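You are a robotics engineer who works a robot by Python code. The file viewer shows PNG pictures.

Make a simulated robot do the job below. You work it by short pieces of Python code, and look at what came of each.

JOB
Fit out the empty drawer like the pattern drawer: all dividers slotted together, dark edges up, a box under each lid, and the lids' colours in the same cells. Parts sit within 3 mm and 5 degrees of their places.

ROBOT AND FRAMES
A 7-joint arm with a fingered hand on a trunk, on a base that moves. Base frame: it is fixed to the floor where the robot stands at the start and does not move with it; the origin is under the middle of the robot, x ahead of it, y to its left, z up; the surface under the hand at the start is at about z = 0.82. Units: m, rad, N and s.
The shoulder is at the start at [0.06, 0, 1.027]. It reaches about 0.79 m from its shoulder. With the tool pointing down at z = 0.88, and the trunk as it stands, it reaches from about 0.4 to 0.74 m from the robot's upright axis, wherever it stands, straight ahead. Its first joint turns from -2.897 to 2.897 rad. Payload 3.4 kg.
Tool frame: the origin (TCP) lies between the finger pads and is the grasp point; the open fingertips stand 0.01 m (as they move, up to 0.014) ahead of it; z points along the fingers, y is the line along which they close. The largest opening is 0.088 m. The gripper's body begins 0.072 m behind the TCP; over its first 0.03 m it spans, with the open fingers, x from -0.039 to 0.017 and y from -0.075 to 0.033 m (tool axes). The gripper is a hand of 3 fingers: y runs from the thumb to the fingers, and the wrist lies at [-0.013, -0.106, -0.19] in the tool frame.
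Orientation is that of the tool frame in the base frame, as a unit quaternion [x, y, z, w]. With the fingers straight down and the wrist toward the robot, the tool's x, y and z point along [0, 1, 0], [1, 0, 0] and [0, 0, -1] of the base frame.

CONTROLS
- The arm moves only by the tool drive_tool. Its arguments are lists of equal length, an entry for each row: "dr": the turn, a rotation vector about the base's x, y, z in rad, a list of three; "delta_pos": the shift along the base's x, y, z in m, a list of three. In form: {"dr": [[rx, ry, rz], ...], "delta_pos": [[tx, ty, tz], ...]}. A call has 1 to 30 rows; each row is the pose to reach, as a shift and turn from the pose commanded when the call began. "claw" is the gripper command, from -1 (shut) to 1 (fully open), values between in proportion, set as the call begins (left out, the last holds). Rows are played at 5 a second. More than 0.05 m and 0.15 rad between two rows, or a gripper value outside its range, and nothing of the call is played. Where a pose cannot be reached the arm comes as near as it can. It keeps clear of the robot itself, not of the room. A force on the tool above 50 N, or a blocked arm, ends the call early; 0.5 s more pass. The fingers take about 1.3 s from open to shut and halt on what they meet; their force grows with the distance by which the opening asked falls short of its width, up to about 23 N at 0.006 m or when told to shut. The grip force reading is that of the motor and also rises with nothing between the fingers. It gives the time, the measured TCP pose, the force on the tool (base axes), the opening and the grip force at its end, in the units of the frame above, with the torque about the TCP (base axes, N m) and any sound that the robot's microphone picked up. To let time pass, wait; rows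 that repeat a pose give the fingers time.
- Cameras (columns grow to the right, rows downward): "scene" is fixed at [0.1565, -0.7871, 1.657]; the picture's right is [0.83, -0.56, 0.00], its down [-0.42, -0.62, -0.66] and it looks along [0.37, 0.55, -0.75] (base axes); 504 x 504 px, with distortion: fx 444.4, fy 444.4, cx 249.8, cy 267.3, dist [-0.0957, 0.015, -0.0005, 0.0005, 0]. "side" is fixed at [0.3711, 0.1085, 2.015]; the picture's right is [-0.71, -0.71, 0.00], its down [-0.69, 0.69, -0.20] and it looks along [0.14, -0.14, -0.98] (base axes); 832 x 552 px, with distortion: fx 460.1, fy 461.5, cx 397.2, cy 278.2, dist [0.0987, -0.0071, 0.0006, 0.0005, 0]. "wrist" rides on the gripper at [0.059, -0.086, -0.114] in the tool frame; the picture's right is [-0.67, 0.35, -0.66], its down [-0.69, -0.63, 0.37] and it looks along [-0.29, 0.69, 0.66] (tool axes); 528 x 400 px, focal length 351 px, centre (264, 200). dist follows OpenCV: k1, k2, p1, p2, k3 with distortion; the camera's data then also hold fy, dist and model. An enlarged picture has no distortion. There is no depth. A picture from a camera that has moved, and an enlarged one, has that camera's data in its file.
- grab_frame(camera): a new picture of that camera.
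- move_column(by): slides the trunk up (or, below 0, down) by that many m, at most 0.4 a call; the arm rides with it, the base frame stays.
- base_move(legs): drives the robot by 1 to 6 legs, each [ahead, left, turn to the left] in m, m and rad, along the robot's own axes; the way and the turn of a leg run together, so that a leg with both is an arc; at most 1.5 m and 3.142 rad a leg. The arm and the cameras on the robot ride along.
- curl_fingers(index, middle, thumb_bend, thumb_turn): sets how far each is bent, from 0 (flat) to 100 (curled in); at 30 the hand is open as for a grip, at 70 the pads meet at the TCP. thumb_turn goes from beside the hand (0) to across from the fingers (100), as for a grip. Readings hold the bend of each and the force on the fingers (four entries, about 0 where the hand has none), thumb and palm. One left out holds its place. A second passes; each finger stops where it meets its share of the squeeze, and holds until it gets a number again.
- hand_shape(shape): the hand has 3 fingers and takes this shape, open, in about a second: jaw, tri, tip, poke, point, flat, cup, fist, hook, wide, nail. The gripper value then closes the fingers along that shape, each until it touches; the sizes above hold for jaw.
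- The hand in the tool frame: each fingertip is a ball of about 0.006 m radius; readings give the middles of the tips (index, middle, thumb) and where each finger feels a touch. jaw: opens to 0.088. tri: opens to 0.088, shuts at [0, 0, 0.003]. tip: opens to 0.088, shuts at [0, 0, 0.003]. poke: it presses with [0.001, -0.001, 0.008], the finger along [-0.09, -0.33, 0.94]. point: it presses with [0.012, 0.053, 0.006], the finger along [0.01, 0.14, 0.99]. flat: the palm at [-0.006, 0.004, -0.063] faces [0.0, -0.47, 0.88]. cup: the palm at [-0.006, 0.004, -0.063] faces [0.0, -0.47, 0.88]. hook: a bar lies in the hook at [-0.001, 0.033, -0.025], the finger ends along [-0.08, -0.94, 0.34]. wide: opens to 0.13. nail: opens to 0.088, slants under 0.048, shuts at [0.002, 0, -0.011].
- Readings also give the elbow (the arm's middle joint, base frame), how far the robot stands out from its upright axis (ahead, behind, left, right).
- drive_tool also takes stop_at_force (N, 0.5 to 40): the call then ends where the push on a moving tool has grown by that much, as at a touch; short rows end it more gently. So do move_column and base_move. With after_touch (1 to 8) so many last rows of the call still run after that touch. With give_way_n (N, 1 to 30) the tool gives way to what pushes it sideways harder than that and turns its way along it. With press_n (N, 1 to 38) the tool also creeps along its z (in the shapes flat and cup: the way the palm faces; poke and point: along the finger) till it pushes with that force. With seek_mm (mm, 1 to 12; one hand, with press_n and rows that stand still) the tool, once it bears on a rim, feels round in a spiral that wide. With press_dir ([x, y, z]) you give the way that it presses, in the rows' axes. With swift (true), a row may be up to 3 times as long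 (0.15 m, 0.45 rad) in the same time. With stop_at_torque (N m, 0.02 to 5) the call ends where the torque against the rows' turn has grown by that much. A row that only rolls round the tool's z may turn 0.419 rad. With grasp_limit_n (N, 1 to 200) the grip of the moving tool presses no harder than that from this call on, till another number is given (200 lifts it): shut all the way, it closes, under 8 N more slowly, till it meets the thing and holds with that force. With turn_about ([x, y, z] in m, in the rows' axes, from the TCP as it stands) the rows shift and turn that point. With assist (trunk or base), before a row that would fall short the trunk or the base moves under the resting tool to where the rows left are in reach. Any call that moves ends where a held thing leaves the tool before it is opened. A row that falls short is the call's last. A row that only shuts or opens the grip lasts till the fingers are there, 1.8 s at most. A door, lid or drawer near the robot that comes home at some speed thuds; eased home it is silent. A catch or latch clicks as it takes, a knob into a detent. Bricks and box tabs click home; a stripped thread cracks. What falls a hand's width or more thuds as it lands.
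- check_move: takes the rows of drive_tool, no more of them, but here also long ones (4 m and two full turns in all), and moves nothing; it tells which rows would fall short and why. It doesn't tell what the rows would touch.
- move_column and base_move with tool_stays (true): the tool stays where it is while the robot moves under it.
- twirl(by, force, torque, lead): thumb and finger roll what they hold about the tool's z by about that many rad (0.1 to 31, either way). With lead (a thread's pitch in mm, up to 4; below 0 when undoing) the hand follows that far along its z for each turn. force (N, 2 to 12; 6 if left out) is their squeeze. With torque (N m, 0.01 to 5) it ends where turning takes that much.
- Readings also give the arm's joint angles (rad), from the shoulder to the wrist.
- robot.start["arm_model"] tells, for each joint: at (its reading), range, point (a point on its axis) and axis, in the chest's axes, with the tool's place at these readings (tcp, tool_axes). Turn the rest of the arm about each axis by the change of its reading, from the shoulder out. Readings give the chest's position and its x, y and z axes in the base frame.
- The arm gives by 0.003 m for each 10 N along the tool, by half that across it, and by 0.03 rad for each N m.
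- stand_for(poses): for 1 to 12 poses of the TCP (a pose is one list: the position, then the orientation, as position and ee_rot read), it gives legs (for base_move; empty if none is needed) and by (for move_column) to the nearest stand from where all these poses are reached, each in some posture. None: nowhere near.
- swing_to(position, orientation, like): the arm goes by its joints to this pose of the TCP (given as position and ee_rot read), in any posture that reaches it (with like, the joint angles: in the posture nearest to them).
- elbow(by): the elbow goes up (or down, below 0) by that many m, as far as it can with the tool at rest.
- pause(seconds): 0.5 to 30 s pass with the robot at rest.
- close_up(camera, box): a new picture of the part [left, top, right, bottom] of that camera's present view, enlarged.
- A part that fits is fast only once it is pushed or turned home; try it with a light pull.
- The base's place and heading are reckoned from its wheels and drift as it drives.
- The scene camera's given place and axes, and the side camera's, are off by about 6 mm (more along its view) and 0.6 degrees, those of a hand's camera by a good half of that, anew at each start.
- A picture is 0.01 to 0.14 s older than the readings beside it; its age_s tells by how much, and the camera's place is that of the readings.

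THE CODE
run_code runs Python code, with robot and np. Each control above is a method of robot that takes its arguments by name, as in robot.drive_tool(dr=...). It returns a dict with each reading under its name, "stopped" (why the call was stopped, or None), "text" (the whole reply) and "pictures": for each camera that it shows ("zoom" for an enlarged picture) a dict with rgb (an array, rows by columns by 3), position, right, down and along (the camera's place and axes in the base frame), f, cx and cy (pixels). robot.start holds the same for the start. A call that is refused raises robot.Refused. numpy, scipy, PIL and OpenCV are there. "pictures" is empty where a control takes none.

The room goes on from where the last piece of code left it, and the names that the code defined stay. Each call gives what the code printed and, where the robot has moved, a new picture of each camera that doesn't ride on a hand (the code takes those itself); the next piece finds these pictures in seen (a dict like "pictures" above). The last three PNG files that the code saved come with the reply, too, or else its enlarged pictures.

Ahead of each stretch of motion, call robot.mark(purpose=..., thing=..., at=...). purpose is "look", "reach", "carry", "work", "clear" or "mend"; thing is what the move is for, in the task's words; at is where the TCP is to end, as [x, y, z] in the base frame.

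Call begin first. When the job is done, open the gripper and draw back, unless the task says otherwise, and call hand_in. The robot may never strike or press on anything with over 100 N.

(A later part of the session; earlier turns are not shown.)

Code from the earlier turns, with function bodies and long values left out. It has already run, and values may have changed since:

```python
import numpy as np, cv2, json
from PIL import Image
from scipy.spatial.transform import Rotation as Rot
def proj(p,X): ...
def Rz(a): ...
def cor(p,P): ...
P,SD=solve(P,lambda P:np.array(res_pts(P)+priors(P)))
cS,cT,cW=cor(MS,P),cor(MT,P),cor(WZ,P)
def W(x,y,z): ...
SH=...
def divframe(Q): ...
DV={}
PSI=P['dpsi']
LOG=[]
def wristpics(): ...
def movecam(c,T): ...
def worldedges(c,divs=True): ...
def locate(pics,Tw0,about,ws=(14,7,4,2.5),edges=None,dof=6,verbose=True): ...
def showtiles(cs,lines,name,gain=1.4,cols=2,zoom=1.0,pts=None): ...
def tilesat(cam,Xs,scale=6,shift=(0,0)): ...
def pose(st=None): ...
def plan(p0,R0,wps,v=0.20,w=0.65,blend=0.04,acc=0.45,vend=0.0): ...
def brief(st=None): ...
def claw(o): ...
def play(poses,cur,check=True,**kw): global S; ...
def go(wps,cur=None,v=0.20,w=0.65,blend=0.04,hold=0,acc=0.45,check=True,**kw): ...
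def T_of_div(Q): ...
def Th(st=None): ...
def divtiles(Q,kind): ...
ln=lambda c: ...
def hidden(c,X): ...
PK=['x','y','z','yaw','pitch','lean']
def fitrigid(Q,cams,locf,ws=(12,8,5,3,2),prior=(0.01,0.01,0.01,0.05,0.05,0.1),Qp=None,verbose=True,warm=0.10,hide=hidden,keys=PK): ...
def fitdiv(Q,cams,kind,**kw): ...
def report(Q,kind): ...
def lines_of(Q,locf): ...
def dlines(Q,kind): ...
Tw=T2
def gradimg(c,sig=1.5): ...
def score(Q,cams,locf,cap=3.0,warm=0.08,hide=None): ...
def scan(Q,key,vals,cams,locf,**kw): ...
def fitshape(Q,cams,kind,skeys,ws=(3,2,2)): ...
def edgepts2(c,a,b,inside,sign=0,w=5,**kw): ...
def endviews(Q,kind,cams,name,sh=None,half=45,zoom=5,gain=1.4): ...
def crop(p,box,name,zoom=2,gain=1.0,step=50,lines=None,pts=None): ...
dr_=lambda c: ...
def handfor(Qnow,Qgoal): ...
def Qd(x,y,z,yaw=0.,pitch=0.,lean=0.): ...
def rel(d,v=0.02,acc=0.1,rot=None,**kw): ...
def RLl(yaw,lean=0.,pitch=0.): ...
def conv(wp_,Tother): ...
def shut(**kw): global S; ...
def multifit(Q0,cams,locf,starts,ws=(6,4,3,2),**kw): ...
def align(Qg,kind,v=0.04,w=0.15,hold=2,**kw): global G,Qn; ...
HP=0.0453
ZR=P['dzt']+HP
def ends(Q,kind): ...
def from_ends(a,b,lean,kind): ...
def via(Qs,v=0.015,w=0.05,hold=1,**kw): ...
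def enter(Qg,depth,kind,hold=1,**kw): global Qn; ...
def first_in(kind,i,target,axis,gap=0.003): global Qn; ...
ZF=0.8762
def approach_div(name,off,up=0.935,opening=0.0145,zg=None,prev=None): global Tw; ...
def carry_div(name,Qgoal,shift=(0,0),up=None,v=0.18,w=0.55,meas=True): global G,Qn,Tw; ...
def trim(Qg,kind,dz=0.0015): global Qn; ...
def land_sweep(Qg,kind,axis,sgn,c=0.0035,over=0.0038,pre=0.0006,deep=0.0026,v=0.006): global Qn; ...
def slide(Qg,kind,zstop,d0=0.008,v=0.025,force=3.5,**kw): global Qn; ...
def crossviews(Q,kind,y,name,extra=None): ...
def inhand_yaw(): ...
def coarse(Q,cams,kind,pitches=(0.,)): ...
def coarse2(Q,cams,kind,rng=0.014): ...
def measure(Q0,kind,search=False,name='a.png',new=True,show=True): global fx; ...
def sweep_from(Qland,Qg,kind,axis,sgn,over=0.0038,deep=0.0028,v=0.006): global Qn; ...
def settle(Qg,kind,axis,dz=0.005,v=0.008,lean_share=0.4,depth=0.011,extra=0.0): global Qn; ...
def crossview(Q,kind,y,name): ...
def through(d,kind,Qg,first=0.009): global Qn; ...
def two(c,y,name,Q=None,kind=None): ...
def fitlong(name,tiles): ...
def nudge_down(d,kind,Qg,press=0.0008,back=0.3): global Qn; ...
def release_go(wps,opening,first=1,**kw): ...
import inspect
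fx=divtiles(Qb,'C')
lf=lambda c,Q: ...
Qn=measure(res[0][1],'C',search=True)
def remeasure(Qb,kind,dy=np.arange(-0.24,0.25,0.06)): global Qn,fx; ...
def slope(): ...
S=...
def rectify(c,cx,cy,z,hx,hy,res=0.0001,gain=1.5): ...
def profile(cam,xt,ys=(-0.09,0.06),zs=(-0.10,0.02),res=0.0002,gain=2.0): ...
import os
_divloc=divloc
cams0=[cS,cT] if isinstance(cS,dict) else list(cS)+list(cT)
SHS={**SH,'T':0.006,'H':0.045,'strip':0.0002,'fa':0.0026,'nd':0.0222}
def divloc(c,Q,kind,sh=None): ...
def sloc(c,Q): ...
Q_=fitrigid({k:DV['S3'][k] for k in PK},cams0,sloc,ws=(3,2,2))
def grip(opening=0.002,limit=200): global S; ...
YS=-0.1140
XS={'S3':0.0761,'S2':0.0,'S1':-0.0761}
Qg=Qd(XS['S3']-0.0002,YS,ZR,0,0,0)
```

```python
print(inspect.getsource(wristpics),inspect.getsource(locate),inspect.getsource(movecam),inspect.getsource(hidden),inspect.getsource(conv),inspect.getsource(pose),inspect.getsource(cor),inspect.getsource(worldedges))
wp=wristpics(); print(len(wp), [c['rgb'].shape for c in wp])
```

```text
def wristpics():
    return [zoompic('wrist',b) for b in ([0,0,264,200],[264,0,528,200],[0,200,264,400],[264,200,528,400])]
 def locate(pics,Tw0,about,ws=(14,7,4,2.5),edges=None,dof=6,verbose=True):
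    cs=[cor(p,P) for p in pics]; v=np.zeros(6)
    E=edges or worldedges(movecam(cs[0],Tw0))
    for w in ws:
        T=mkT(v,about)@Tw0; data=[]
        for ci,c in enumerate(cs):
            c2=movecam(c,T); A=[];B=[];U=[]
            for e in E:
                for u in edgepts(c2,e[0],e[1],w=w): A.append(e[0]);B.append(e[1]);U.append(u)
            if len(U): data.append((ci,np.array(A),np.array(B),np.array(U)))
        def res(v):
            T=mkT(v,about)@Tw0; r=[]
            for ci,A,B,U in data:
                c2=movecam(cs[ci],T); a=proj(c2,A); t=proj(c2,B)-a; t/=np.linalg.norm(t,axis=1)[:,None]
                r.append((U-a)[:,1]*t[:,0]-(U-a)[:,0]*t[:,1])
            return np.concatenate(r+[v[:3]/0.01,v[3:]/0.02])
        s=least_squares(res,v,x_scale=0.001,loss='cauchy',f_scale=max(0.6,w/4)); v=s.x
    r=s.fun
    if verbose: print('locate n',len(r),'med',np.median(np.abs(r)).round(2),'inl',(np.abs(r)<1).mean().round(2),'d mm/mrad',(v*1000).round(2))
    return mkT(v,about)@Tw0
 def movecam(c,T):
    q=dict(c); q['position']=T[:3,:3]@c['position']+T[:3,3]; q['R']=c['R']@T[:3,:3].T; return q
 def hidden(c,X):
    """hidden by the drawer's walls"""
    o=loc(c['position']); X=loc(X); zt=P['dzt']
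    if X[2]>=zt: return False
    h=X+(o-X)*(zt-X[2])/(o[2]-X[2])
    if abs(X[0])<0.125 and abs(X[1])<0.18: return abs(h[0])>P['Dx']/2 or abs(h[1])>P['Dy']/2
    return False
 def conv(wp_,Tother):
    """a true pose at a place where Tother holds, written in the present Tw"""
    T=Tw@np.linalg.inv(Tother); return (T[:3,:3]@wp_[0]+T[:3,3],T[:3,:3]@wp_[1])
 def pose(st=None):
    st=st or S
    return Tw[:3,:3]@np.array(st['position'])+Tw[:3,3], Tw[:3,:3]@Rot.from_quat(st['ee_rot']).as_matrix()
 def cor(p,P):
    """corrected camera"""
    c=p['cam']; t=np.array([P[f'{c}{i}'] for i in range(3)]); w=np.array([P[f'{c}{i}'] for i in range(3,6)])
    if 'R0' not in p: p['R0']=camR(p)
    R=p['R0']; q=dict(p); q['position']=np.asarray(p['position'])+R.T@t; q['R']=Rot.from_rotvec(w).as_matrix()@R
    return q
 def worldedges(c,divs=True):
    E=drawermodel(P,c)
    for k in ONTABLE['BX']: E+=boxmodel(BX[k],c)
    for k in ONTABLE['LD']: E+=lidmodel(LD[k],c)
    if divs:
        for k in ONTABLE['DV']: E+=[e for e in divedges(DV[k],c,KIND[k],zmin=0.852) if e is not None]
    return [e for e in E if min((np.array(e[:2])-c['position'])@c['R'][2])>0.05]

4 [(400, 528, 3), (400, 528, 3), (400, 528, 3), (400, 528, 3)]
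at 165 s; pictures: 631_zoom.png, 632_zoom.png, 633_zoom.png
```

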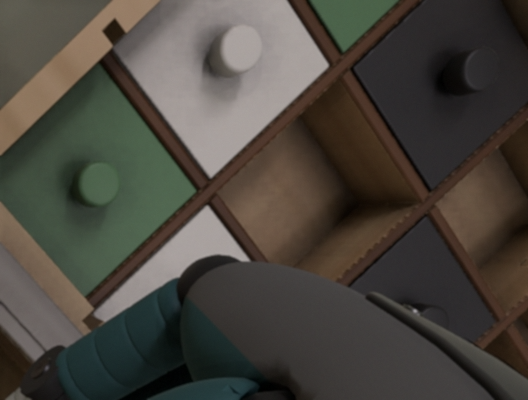

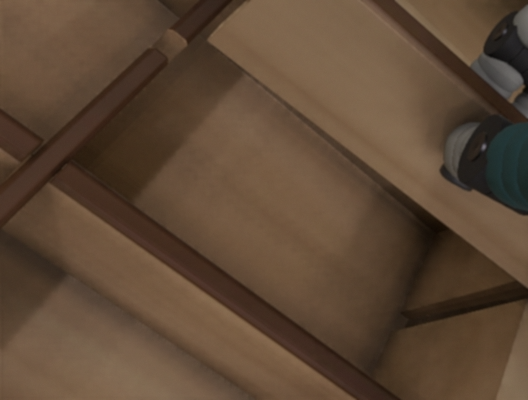

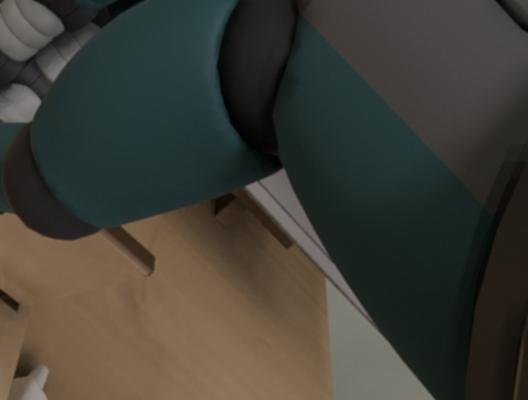

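```python
def sedges(c,Q):
    o,R=divframe(Q); v=R.T@(np.asarray(c['position'])-o); s=1 if v[0]>0 else -1; t=0.003; y=0.06; H=HP; nd=0.0228; f=0.0023; tb=0.0055
    E=[((-s*f,y,0),(-s*f,-y,0),(0,0,0),-1),((s*f,y,0),(s*f,-y,0),(0,0,0),-1)]
    for e in (1,-1):
        E.append(((-0.002,e*y,0),(0.002,e*y,0),(0,e*(y-0.004),0),-1)); zb=-nd if e>0 else -H
        E.append(((s*t,e*y,-0.002),(s*t,e*y,zb),(s*t,e*(y-0.004),zb/2),0))
        if e*(v[1]-e*y)>0.08:
            E.append(((-s*t,e*y,-0.002),(-s*t,e*y,zb),(0,e*y,zb/2),0)); E.append(((-t,e*y,zb),(t,e*y,zb),(0,e*y,zb/2),0))
    if abs(v[0])/np.hypot(v[0],v[2])>0.06:
        E.append(((s*t,y-tb,-H),(s*t,-y,-H),(s*t,0,-0.03),0)); E.append(((s*t,y-tb,-nd-0.001),(s*t,y-tb,-H),(s*t,y-0.012,-0.03),0)); E.append(((s*t,y,-nd),(s*t,y-tb,-nd),(s*t,y,-0.01),0))
    return [(np.array(a,float),np.array(b,float),np.array(i,float),sg) for a,b,i,sg in E]
def divloc(c,Q,kind,sh=None):
    return sedges(c,Q) if kind=='S' else _divloc(c,Q,kind,sh)
Qn=measure(Qn,'S'); print(ends(Qn,'S'))
ims=[]
for x in (0.0761,0,-0.0761):
    c=tilesat('scene',[W(x,-0.172,0.8966)])[0]; im=rectify(c,x,-0.1725,P['dzt'],0.008,0.010,res=0.00005,gain=1.5); cv2.line(im,(0,160),(400,160),(255,0,0),1); cv2.line(im,(200,0),(200,320),(255,0,0),1); ims.append(im)
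Image.fromarray(np.hstack(ims)).save('b.png')
```

```text
scores [245, 245, 245, 245, 245, 245, 245, 239, 217]
fit scene:59/0.29 side:43/0.37 sd [ 0.15  0.26  0.45  3.81 12.21  3.34]
{'x': 0.073, 'y': -0.1149, 'z': 0.9458, 'yaw': 0.0612, 'pitch': 0.0346, 'lean': -0.006} bottom ends [ 0.0695 -0.0536  0.9039] [ 0.0769 -0.1733  0.8997]
(array([ 0.0695, -0.0535,  0.9026]), array([ 0.0769, -0.1732,  0.8984]))
at 165 s; pictures: a.png, b.png
```

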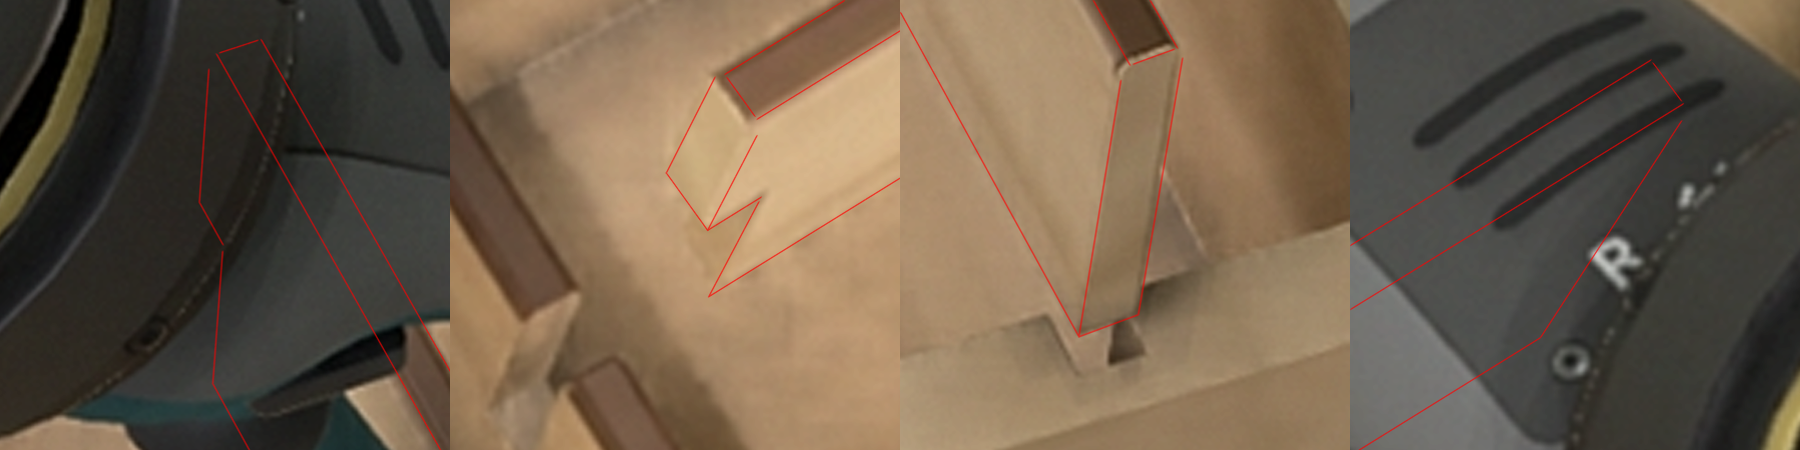

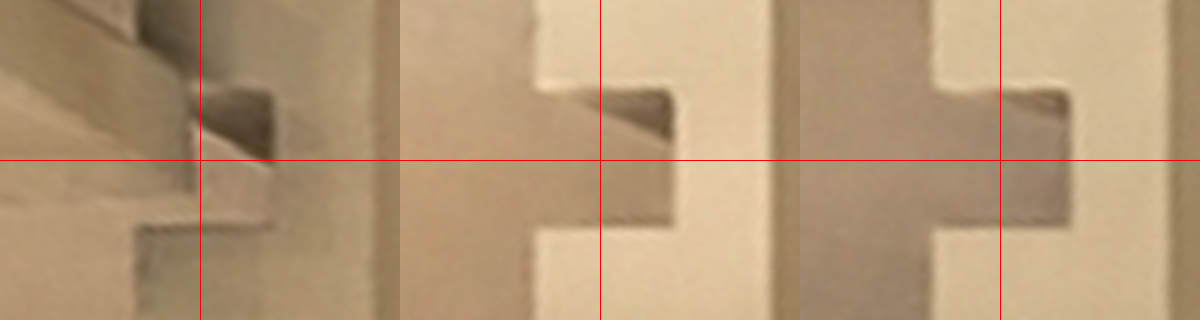

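```python
def Qs(xb,zb,yaw=0.,pitch=0.03,yb=-0.1735,lean=0.):
    """short divider by its right bottom end"""
    Q=Qd(0,0,0.9,yaw,pitch,lean); b=ends(Q,'S')[1]
    return {**Q,'x':xb-b[0],'y':yb-b[1],'z':0.9+zb-b[2]}
def path(Ql,vs,w=0.08,hold=1,**kw):
    cur=pose(); ps=[]; last=cur
    for Q,v in zip(Ql,vs):
        h=handfor(Qn,Q); ps+=plan(last[0],last[1],[h],v=v,w=w,acc=0.1); last=h
    return play(ps+[last]*hold,cur,**kw)
RIM=P['dzt']; x0=0.0762
Q1=Qs(x0+0.0012,RIM-0.0004,0.045,0.035); Q2=Qs(x0-0.0018,RIM-0.003,0.0,0.035)
path([Q1,Q2],[0.012,0.006],stop_at_force=5)
Qn=measure(Q2,'S',search=True); print(ends(Qn,'S'),slope())
```

```text
t 166.6 tcp [ 0.0761 -0.1134  0.9323] rpy [ 0.0017 -0.0798 -0.0586] F [0.5, -0.1, -0.8] M [-0.04, 0.01, 0.0] open 0.0033 grip 4.2 q [1.292, 0.555, 0.56, 1.611, 0.44, 0.56, -1.133] trunk [-0.5, 0.09] | stop: None ['touch: [[0.0046, 0.003, 0.0041], [-0.0096, 0.003, 0.0029], [-0.0003, -0.0036, 0.0031]]']
scores [236, 235, 235, 235, 235, 235, 234, 234, 232]
fit scene:54/0.32 side:37/0.41 sd [ 0.2   0.23  0.63  3.87 13.71  4.46]
{'x': 0.0751, 'y': -0.1115, 'z': 0.9355, 'yaw': -0.0012, 'pitch': -0.0279, 'lean': -0.0569} bottom ends [ 0.0777 -0.0527  0.8899] [ 0.0774 -0.1727  0.8932]
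(array([ 0.0778, -0.0528,  0.8886]), array([ 0.0775, -0.1727,  0.8919])) 0.0
at 167 s; pictures: scene, side, a.png
```

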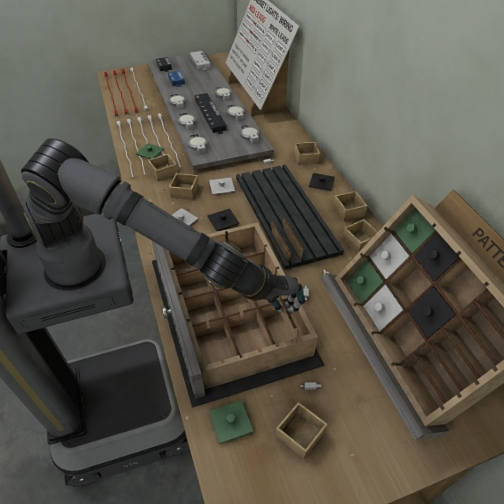

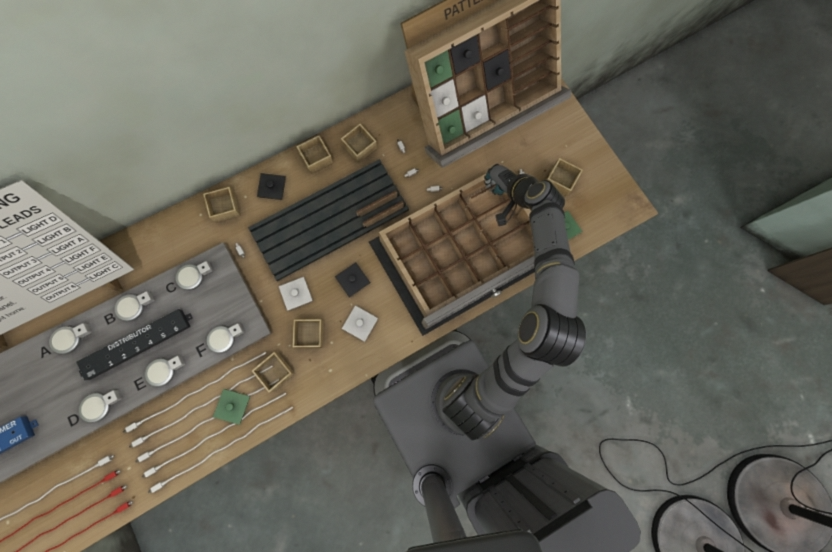

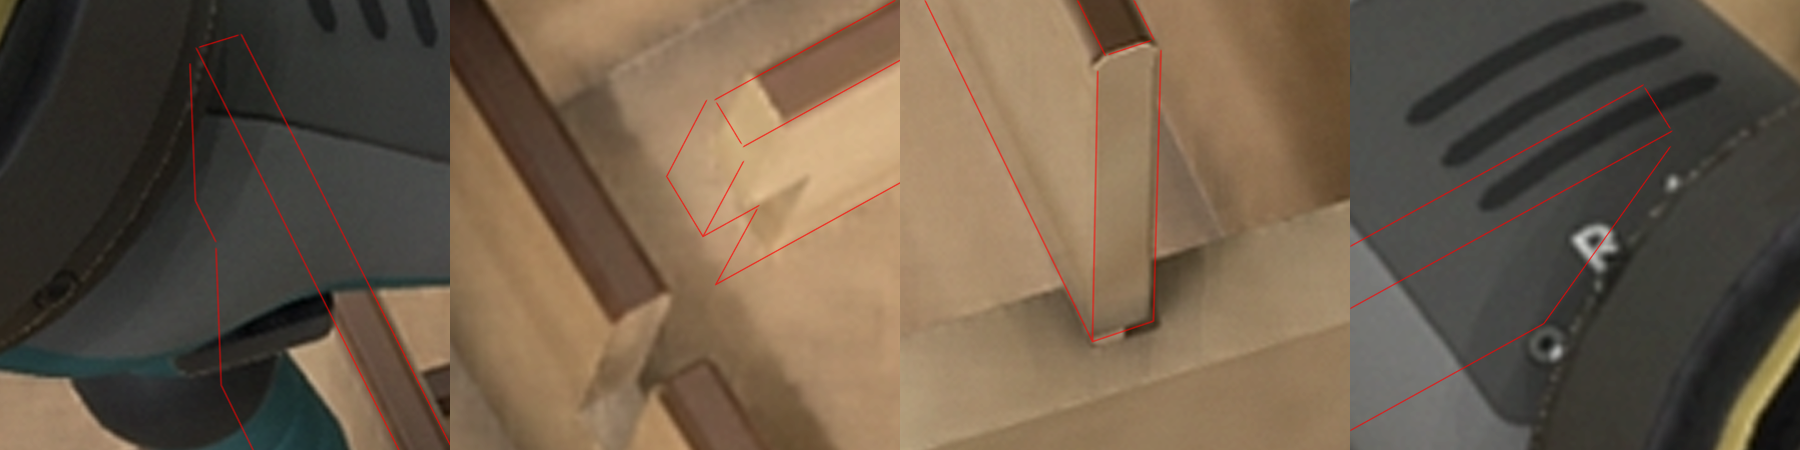

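```python
def measureS(Q0,search=True,name='a.png',new=True):
    global fx
    if new: fx=divtiles(Q0,'S')
    lf=lambda c,Q:sedges(c,Q)
    Q=coarse2(Q0,fx,'S',0.010) if search else Q0
    Q=fitrigid(Q,fx,lambda c,Q:[e for e in lf(c,Q) if e[3]==-1 and np.linalg.norm(e[0]-e[1])>0.01],ws=(4,3),verbose=False,prior=(0.005,0.005,0.002,0.05,0.02,0.003))
    rng=np.random.default_rng(0); cand=[]
    for base in (Q,Q0):
        for dy in np.arange(-0.006,0.0061,0.001):
            for dz in (-0.003,0,0.003):
                for dp in (-0.04,0,0.04):
                    Z={**base,'y':base['y']+dy,'z':base['z']+dz,'pitch':base['pitch']+dp,'x':base['x']-0.28*dz}
                    cand.append((score(Z,fx,lambda c,Q:[e for e in lf(c,Q) if np.linalg.norm(e[0]-e[1])<0.05])+0.3*score(Z,fx,lf),Z))
    cand.sort(key=lambda t:-t[0]); res=[]
    for _,Z in cand[:10]:
        Z=fitrigid(Z,fx,lf,ws=(5,3,2),verbose=False,Qp=Q0,prior=(0.01,0.01,0.005,0.1,0.1,0.1))
        res.append((score(Z,fx,lf)+2*score(Z,fx,lambda c,Q:[e for e in lf(c,Q) if np.linalg.norm(e[0]-e[1])<0.03]),Z))
    res.sort(key=lambda t:-t[0]); print([round(r[0]) for r in res])
    Q=fitrigid(res[0][1],fx,lf,ws=(2,),Qp=Q0,prior=(0.01,0.01,0.005,0.1,0.1,0.1))
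    print({k:round(float(v),4) for k,v in Q.items()},ends(Q,'S')); endviews(Q,'S',fx,name); return Q
Qn=measureS(Q2); print(S['finger forces'],S['fingertips'])
```

```text
[296, 296, 295, 289, 288, 287, 284, 283, 277, 252]
fit scene:54/0.37 side:40/0.26 sd [0.13 0.26 0.36 3.11 8.96 3.71]
{'x': 0.0738, 'y': -0.1144, 'z': 0.9395, 'yaw': -0.0091, 'pitch': -0.0439, 'lean': -0.0582} (array([ 0.0771, -0.0565,  0.8917]), array([ 0.0757, -0.1764,  0.8969]))
[2.0, 1.7, 0.0, 0.1, 3.5, 0.0] [[0.0048, 0.0076, 0.0033], [-0.0096, 0.0075, 0.0037], [0.0, -0.0078, 0.0014]]
at 167 s; pictures: a.png
```

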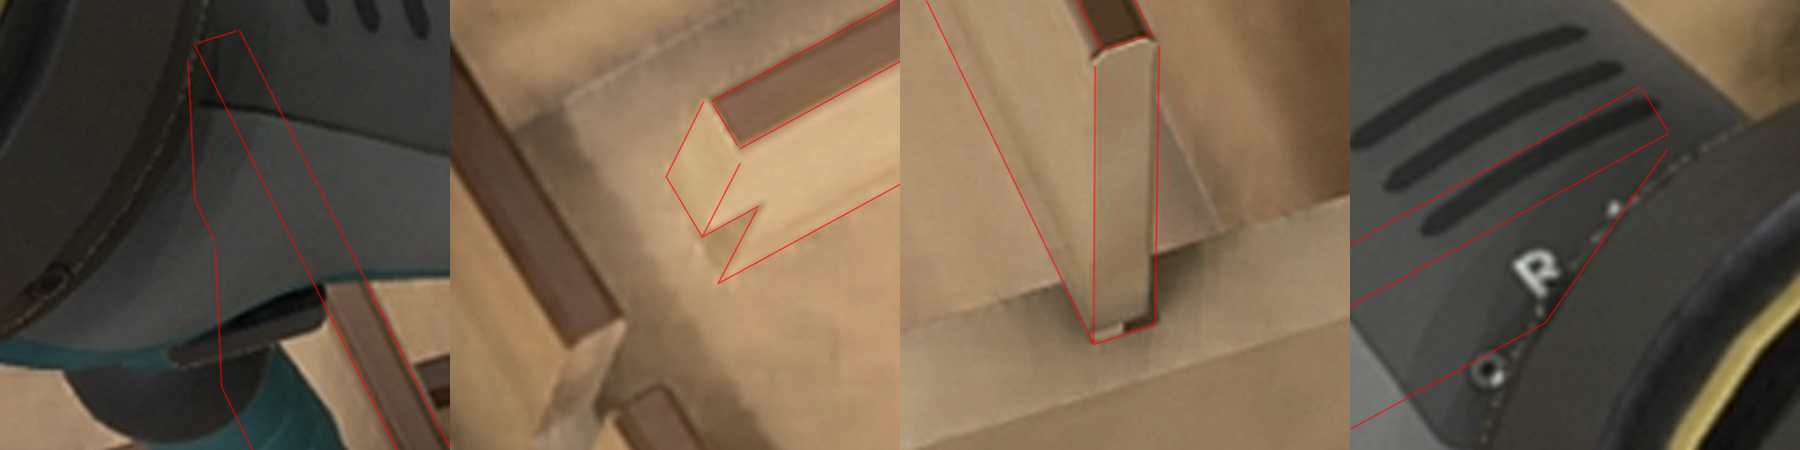

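```python
def groove_view(x,name='b.png'):
    c=tilesat('scene',[W(x,-0.172,0.905)])[0]; im=rectify(c,x,-0.1725,P['dzt'],0.010,0.012,res=0.00003,gain=1.7)
    u,v=proj(c,W(x,-0.172,0.9)); crop(c,(u-40,v-45,u+40,v+35),'_t.png',zoom=8.35,gain=1.7,step=0); im2=np.array(Image.open('_t.png')); os.remove('_t.png')
    h=min(im.shape[0],im2.shape[0]); Image.fromarray(np.hstack([im[:h],im2[:h]])).save(name)
groove_view(0.0762)
```

```text
at 167 s; pictures: b.png
```

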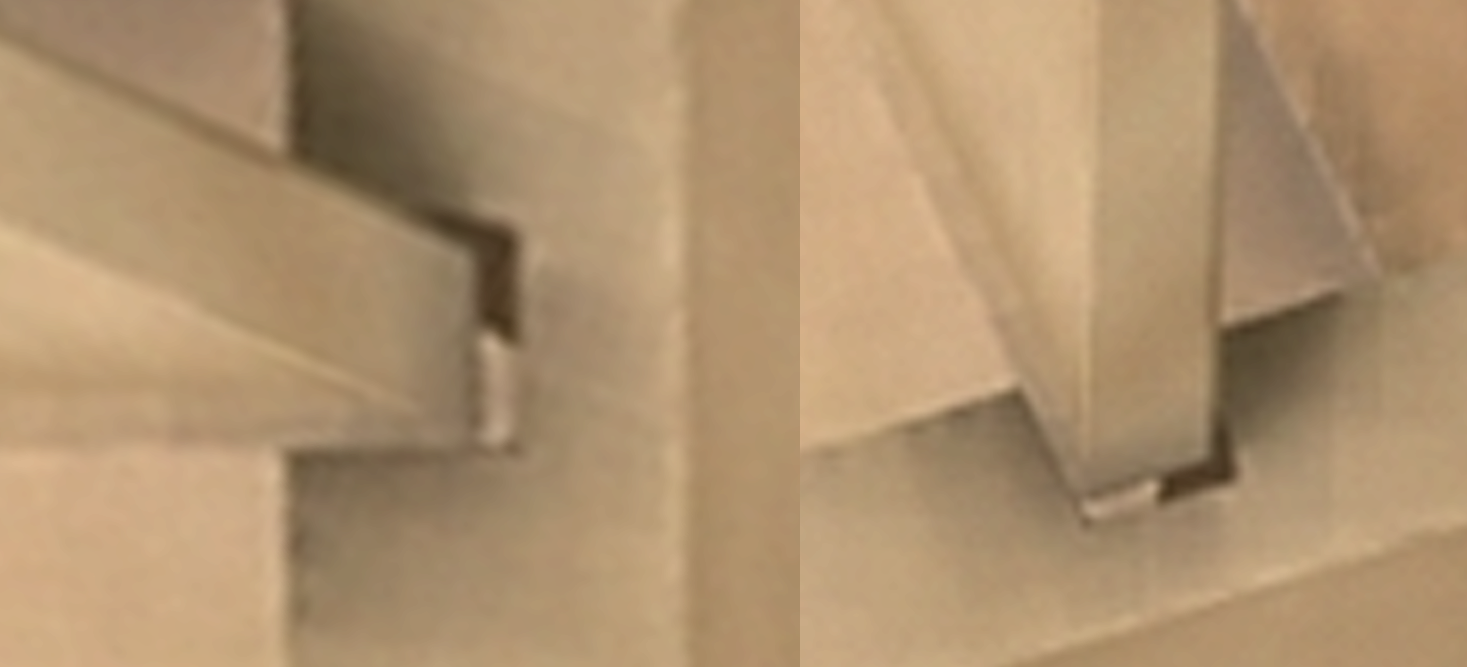

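```python
_measure=measure
def measure(Q0,kind,search=False,name='a.png',new=True,show=True):
    return measureS(Q0,True,name,new) if kind=='S' else _measure(Q0,kind,search,name,new,show)
Qn={**Qn,'pitch':-0.03}
Qg=Qd(0.0761,YS,ZR,0,0,0)
settle(Qg,'S',0,dz=0.014,v=0.012,lean_share=0.2); print(S['finger forces'])
```

```text
t 168.8 tcp [ 0.0783 -0.1144  0.9189] rpy [ 0.0143 -0.0691 -0.0591] F [0.8, 0.3, -0.5] M [0.04, 0.03, -0.01] open 0.0035 grip 5.5 q [1.274, 0.59, 0.548, 1.599, 0.429, 0.552, -1.127] trunk [-0.5, 0.09] | stop: None ['touch: [[0.004, 0.0028, 0.0022], [-0.0095, 0.0037, 0.0026], [-0.0002, -0.0033, 0.0026]]']
[306, 306, 306, 305, 304, 304, 304, 304, 296, 294]
fit scene:46/0.33 side:42/0.25 sd [0.14 0.25 0.42 2.96 8.24 4.02]
{'x': 0.0764, 'y': -0.1147, 'z': 0.926, 'yaw': -0.0254, 'pitch': -0.0175, 'lean': -0.0351} (array([ 0.0795, -0.0556,  0.8796]), array([ 0.0764, -0.1755,  0.8817]))
(array([ 0.0795, -0.0556,  0.8796]), array([ 0.0764, -0.1755,  0.8817]))
[3.7, 2.2, 0.0, 0.1, 5.7, 0.0]
at 169 s; pictures: scene, side, a.png
```

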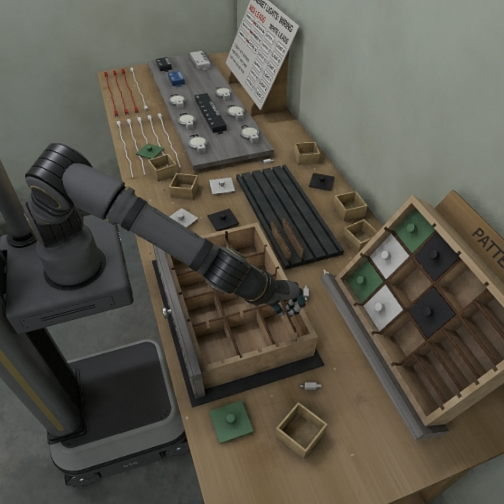

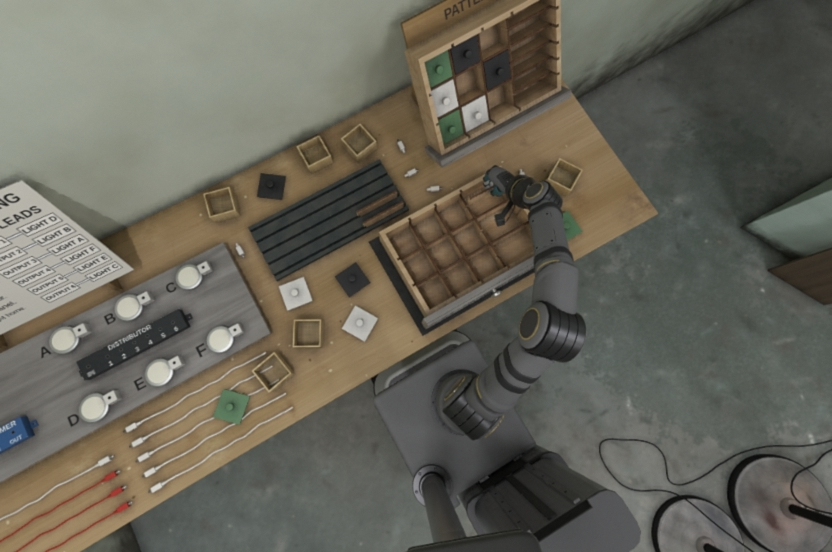

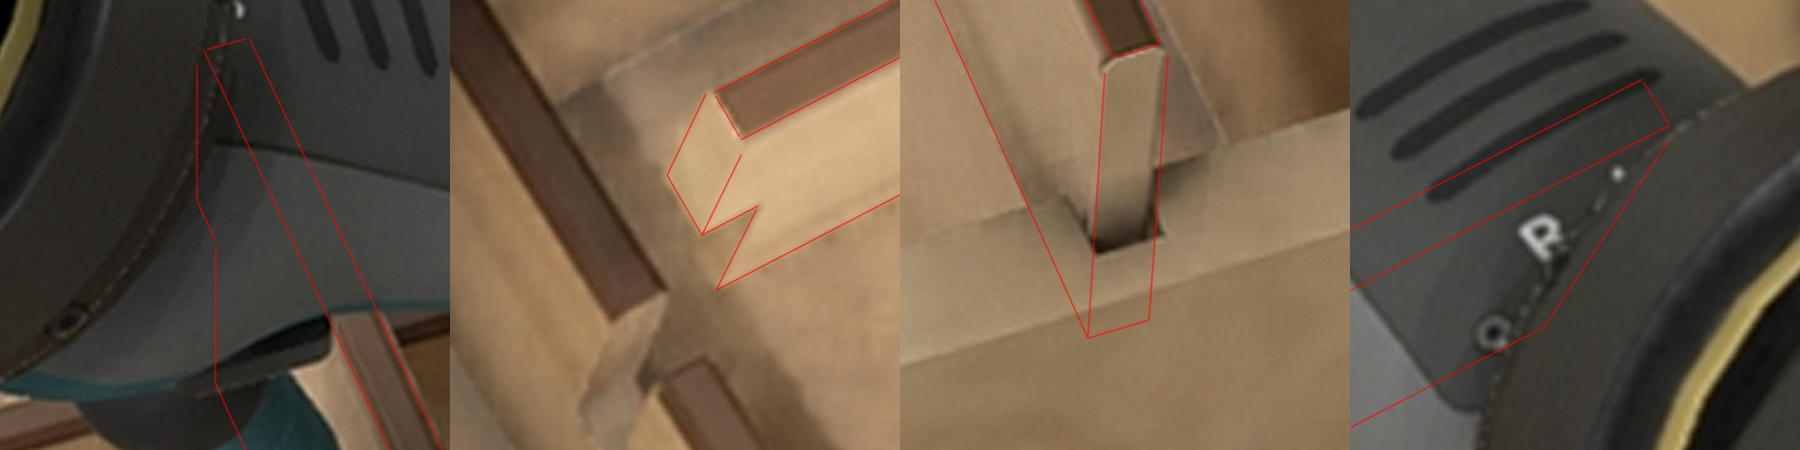

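```python
Qg=Qd(0.0759,-0.1146,ZR,0,0,0)
a=handfor(Qn,{**Qg,'z':0.917,'lean':Qn['lean']*0.6}); b=handfor(Qn,{**Qg,'z':0.9015,'lean':Qn['lean']*0.6})
go([a,b],v=0.025,w=0.12,acc=0.15,blend=0.004,hold=2,stop_at_force=3)
Qn=measureS({**Qg,'z':0.9015}); print(S['finger forces'])
def notch_view(x,ztab,name='b.png'):
    c=tilesat('side',[W(x,-0.06,0.88)])[0]; ims=[]
    for z in (ZF,ztab):
        im=rectify(c,x,-0.057,z,0.010,0.012,res=0.00004,gain=1.4); ov=im.copy()
        for dx in (-0.003,0,0.003): v=int((0.010-dx)/0.00004); cv2.line(ov,(0,v),(600,v),(255,0,0) if dx==0 else (255,255,0),1)
        for yy in (-0.0531,-0.0591): u=int((-0.045-yy)/0.00004); cv2.line(ov,(u,0),(u,500),(255,255,0),1)
        ims.append(cv2.addWeighted(ov,0.5,im,0.5,0))
    Image.fromarray(np.hstack(ims)).save(name)
notch_view(0.0761,Qn['z'])
```

```text
t 171.1 tcp [ 0.0762 -0.1124  0.8933] rpy [ 0.0306 -0.0495 -0.035 ] F [-0.2, -0.8, -0.7] M [-0.01, 0.0, 0.02] open 0.0027 grip 2.7 q [1.267, 0.654, 0.543, 1.587, 0.417, 0.541, -1.159] trunk [-0.5, 0.09] | stop: None ['mean force: [0.14, -0.26, -0.25]', 'touch: [[0.0055, 0.0028, 0.0027], [-0.0091, 0.0029, 0.0032], [-0.0006, -0.0029, 0.0028]]']
[277, 277, 277, 277, 277, 276, 276, 276, 276, 275]
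fit scene:27/0.26 side:40/0.32 sd [0.16 0.23 0.43 2.97 8.5  4.61]
{'x': 0.0755, 'y': -0.1128, 'z': 0.9002, 'yaw': 0.0056, 'pitch': 0.001, 'lean': -0.0106} (array([ 0.0757, -0.0528,  0.855 ]), array([ 0.0763, -0.1728,  0.8548]))
[1.5, 1.0, 0.0, 0.0, 2.3, 0.0]
at 171 s; pictures: scene, side, a.png, b.png
```

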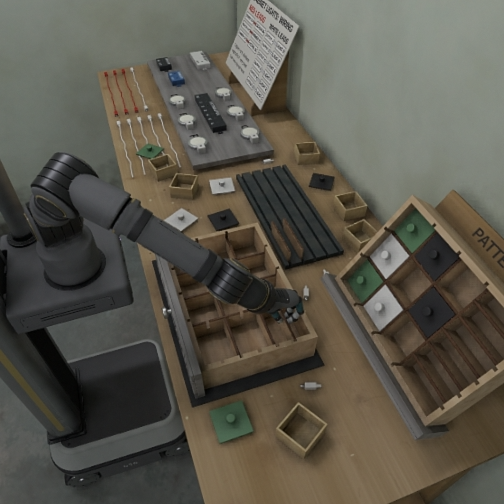

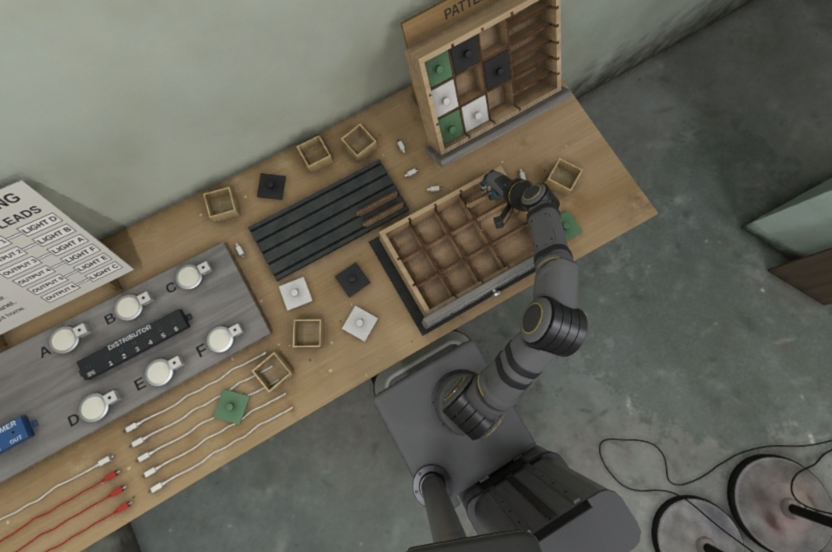

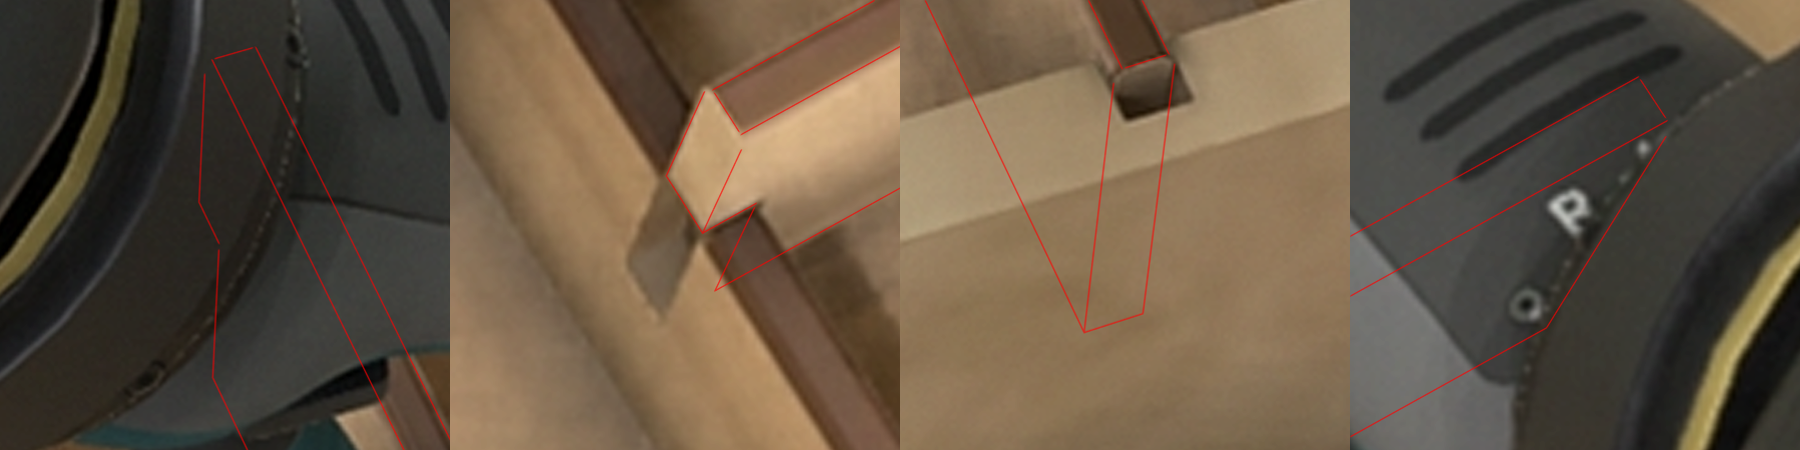

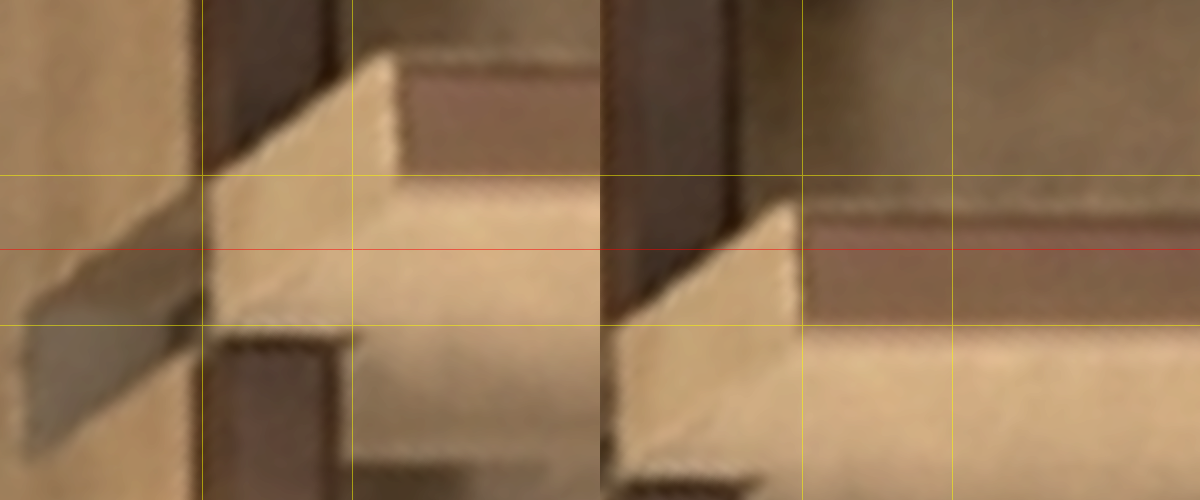

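```python
p,R=pose(); Rl=Rot.from_rotvec(Rz(PSI)@[0,-0.21,0]).as_matrix()@R
d=lambda *v:Rz(PSI)@np.array(v)
go([(p+d(0.0002,-0.0002,-0.007),R),(p+d(-0.0004,-0.0003,-0.017),Rl),(p+d(-0.0004,-0.0003,-0.0255),Rl)],v=0.022,w=0.3,acc=0.12,blend=0.003,hold=1,stop_at_force=3)
Qn=measureS({**Qg,'y':-0.113,'z':0.877}); print(S['finger forces'])
```

```text
t 172.9 tcp [ 0.0761 -0.1131  0.8803] rpy [ 0.0347 -0.1966 -0.0361] F [0.7, -0.5, -1.0] M [0.02, -0.01, 0.0] open 0.0027 grip 4.8 q [1.485, 0.747, 0.756, 1.691, 0.559, 0.4, -1.429] trunk [-0.5, 0.09] | stop: stopped in row 7: the force on the tool changed by as much as was asked; the commanded pose now lies on the row's line, as far along as the tool got ['touch: [[0.0049, 0.0033, 0.0021], [-0.0089, 0.0035, 0.0024], [0.0003, -0.0028, 0.0028]]', "stopped in row 7: the force on the tool changed by as much as was asked; the commanded pose now lies on the row's line, as far along as the tool got"]
[261, 259, 247, 245, 244, 244, 244, 236, 233, 233]
fit scene:20/0.29 side:40/0.15 sd [ 0.44  0.33  1.6   5.16 19.39  4.85]
{'x': 0.0719, 'y': -0.1111, 'z': 0.9017, 'yaw': -0.0111, 'pitch': 0.1944, 'lean': -0.0421} (array([ 0.074 , -0.0435,  0.8689]), array([ 0.0737, -0.1612,  0.8457]))
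[3.2, 2.3, 0.0, 0.1, 5.5, 0.0]
at 173 s; pictures: scene, side, a.png
```

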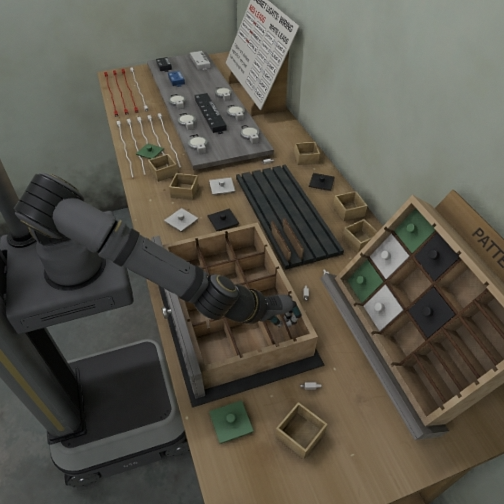

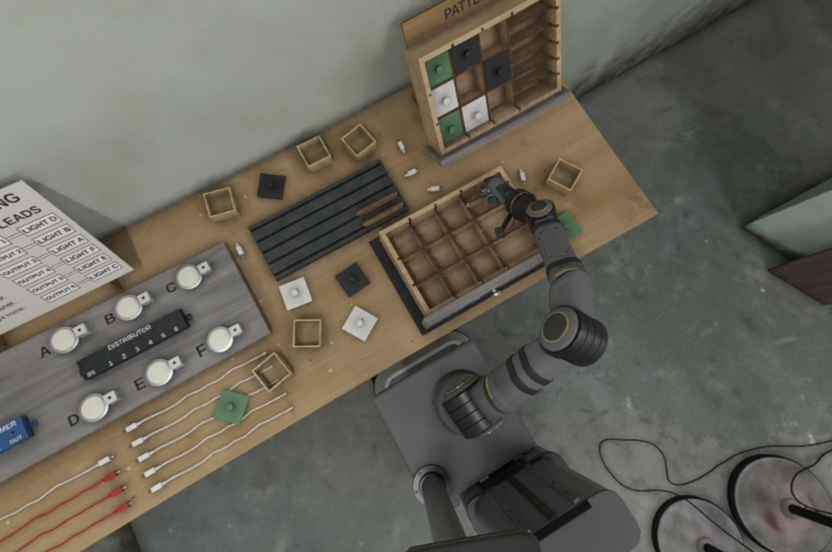

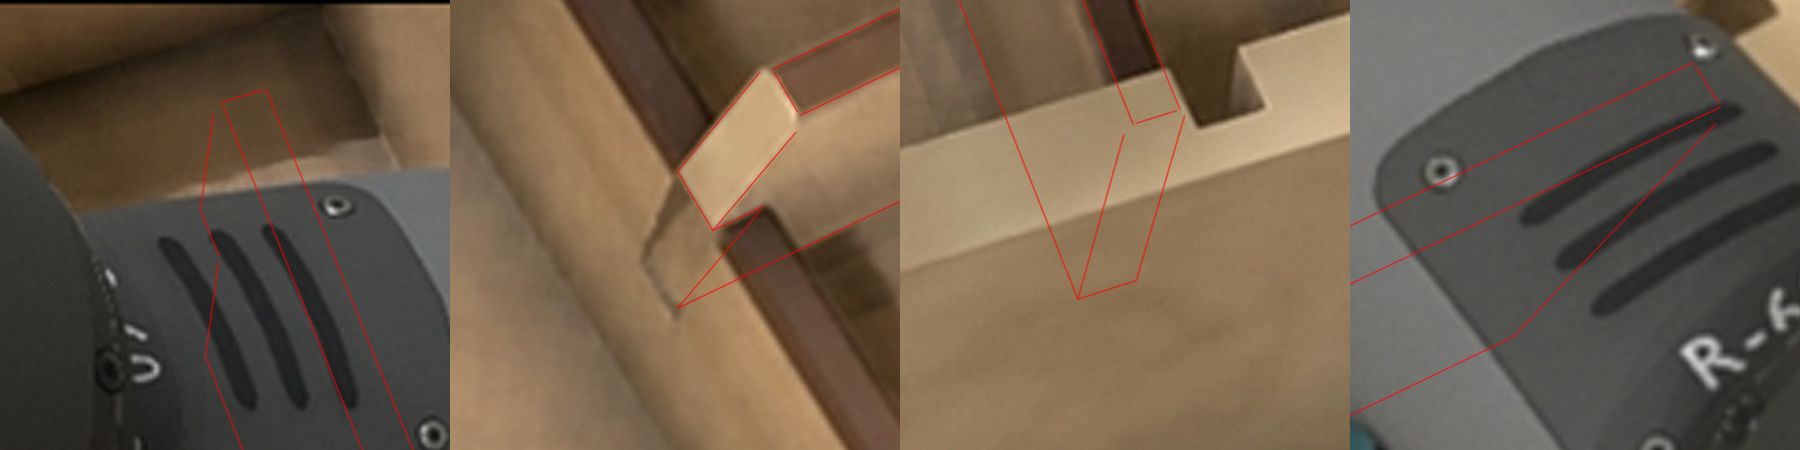

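```python
wp=wristpics(); wc=[movecam(cor(p_,P),Tw) for p_ in wp]
Q0=Qd(0.0759,-0.1135,0.887,0,0.2,0)
lf=lambda c,Q:sedges(c,Q)
Q_=fitrigid(Q0,[c for c in fx if c['cam']=='side'],lf,ws=(10,6,4,2),prior=(0.0002,0.005,0.0003,0.01,0.05,0.01)); print({k:round(float(v),4) for k,v in Q_.items()},ends(Q_,'S'))
showtiles([wc[0],wc[2],wc[3]]+fx[1:],lambda c:lines_of(Q_,lf)(c),'b.png',gain=1.8,zoom=1.4)
```

```text
fit side:42/0.32 sd [ 0.16  0.42  0.29  5.59 17.79  6.06]
{'x': 0.0759, 'y': -0.1158, 'z': 0.887, 'yaw': -0.0049, 'pitch': 0.1994, 'lean': -0.0823} (array([ 0.0789, -0.0481,  0.8546]), array([ 0.0803, -0.1657,  0.8309]))
at 173 s; pictures: none, as the robot has not moved
```

```python
showtiles([wc[0],wc[1],wc[2],wc[3]],lambda c:lines_of(Q_,lf)(c),'b.png',gain=1.8,zoom=1.6)
showtiles(fx,lambda c:lines_of(Q_,lf)(c),'c.png',gain=1.4,zoom=1.1)
```

```text
at 173 s; pictures: b.png, c.png
```

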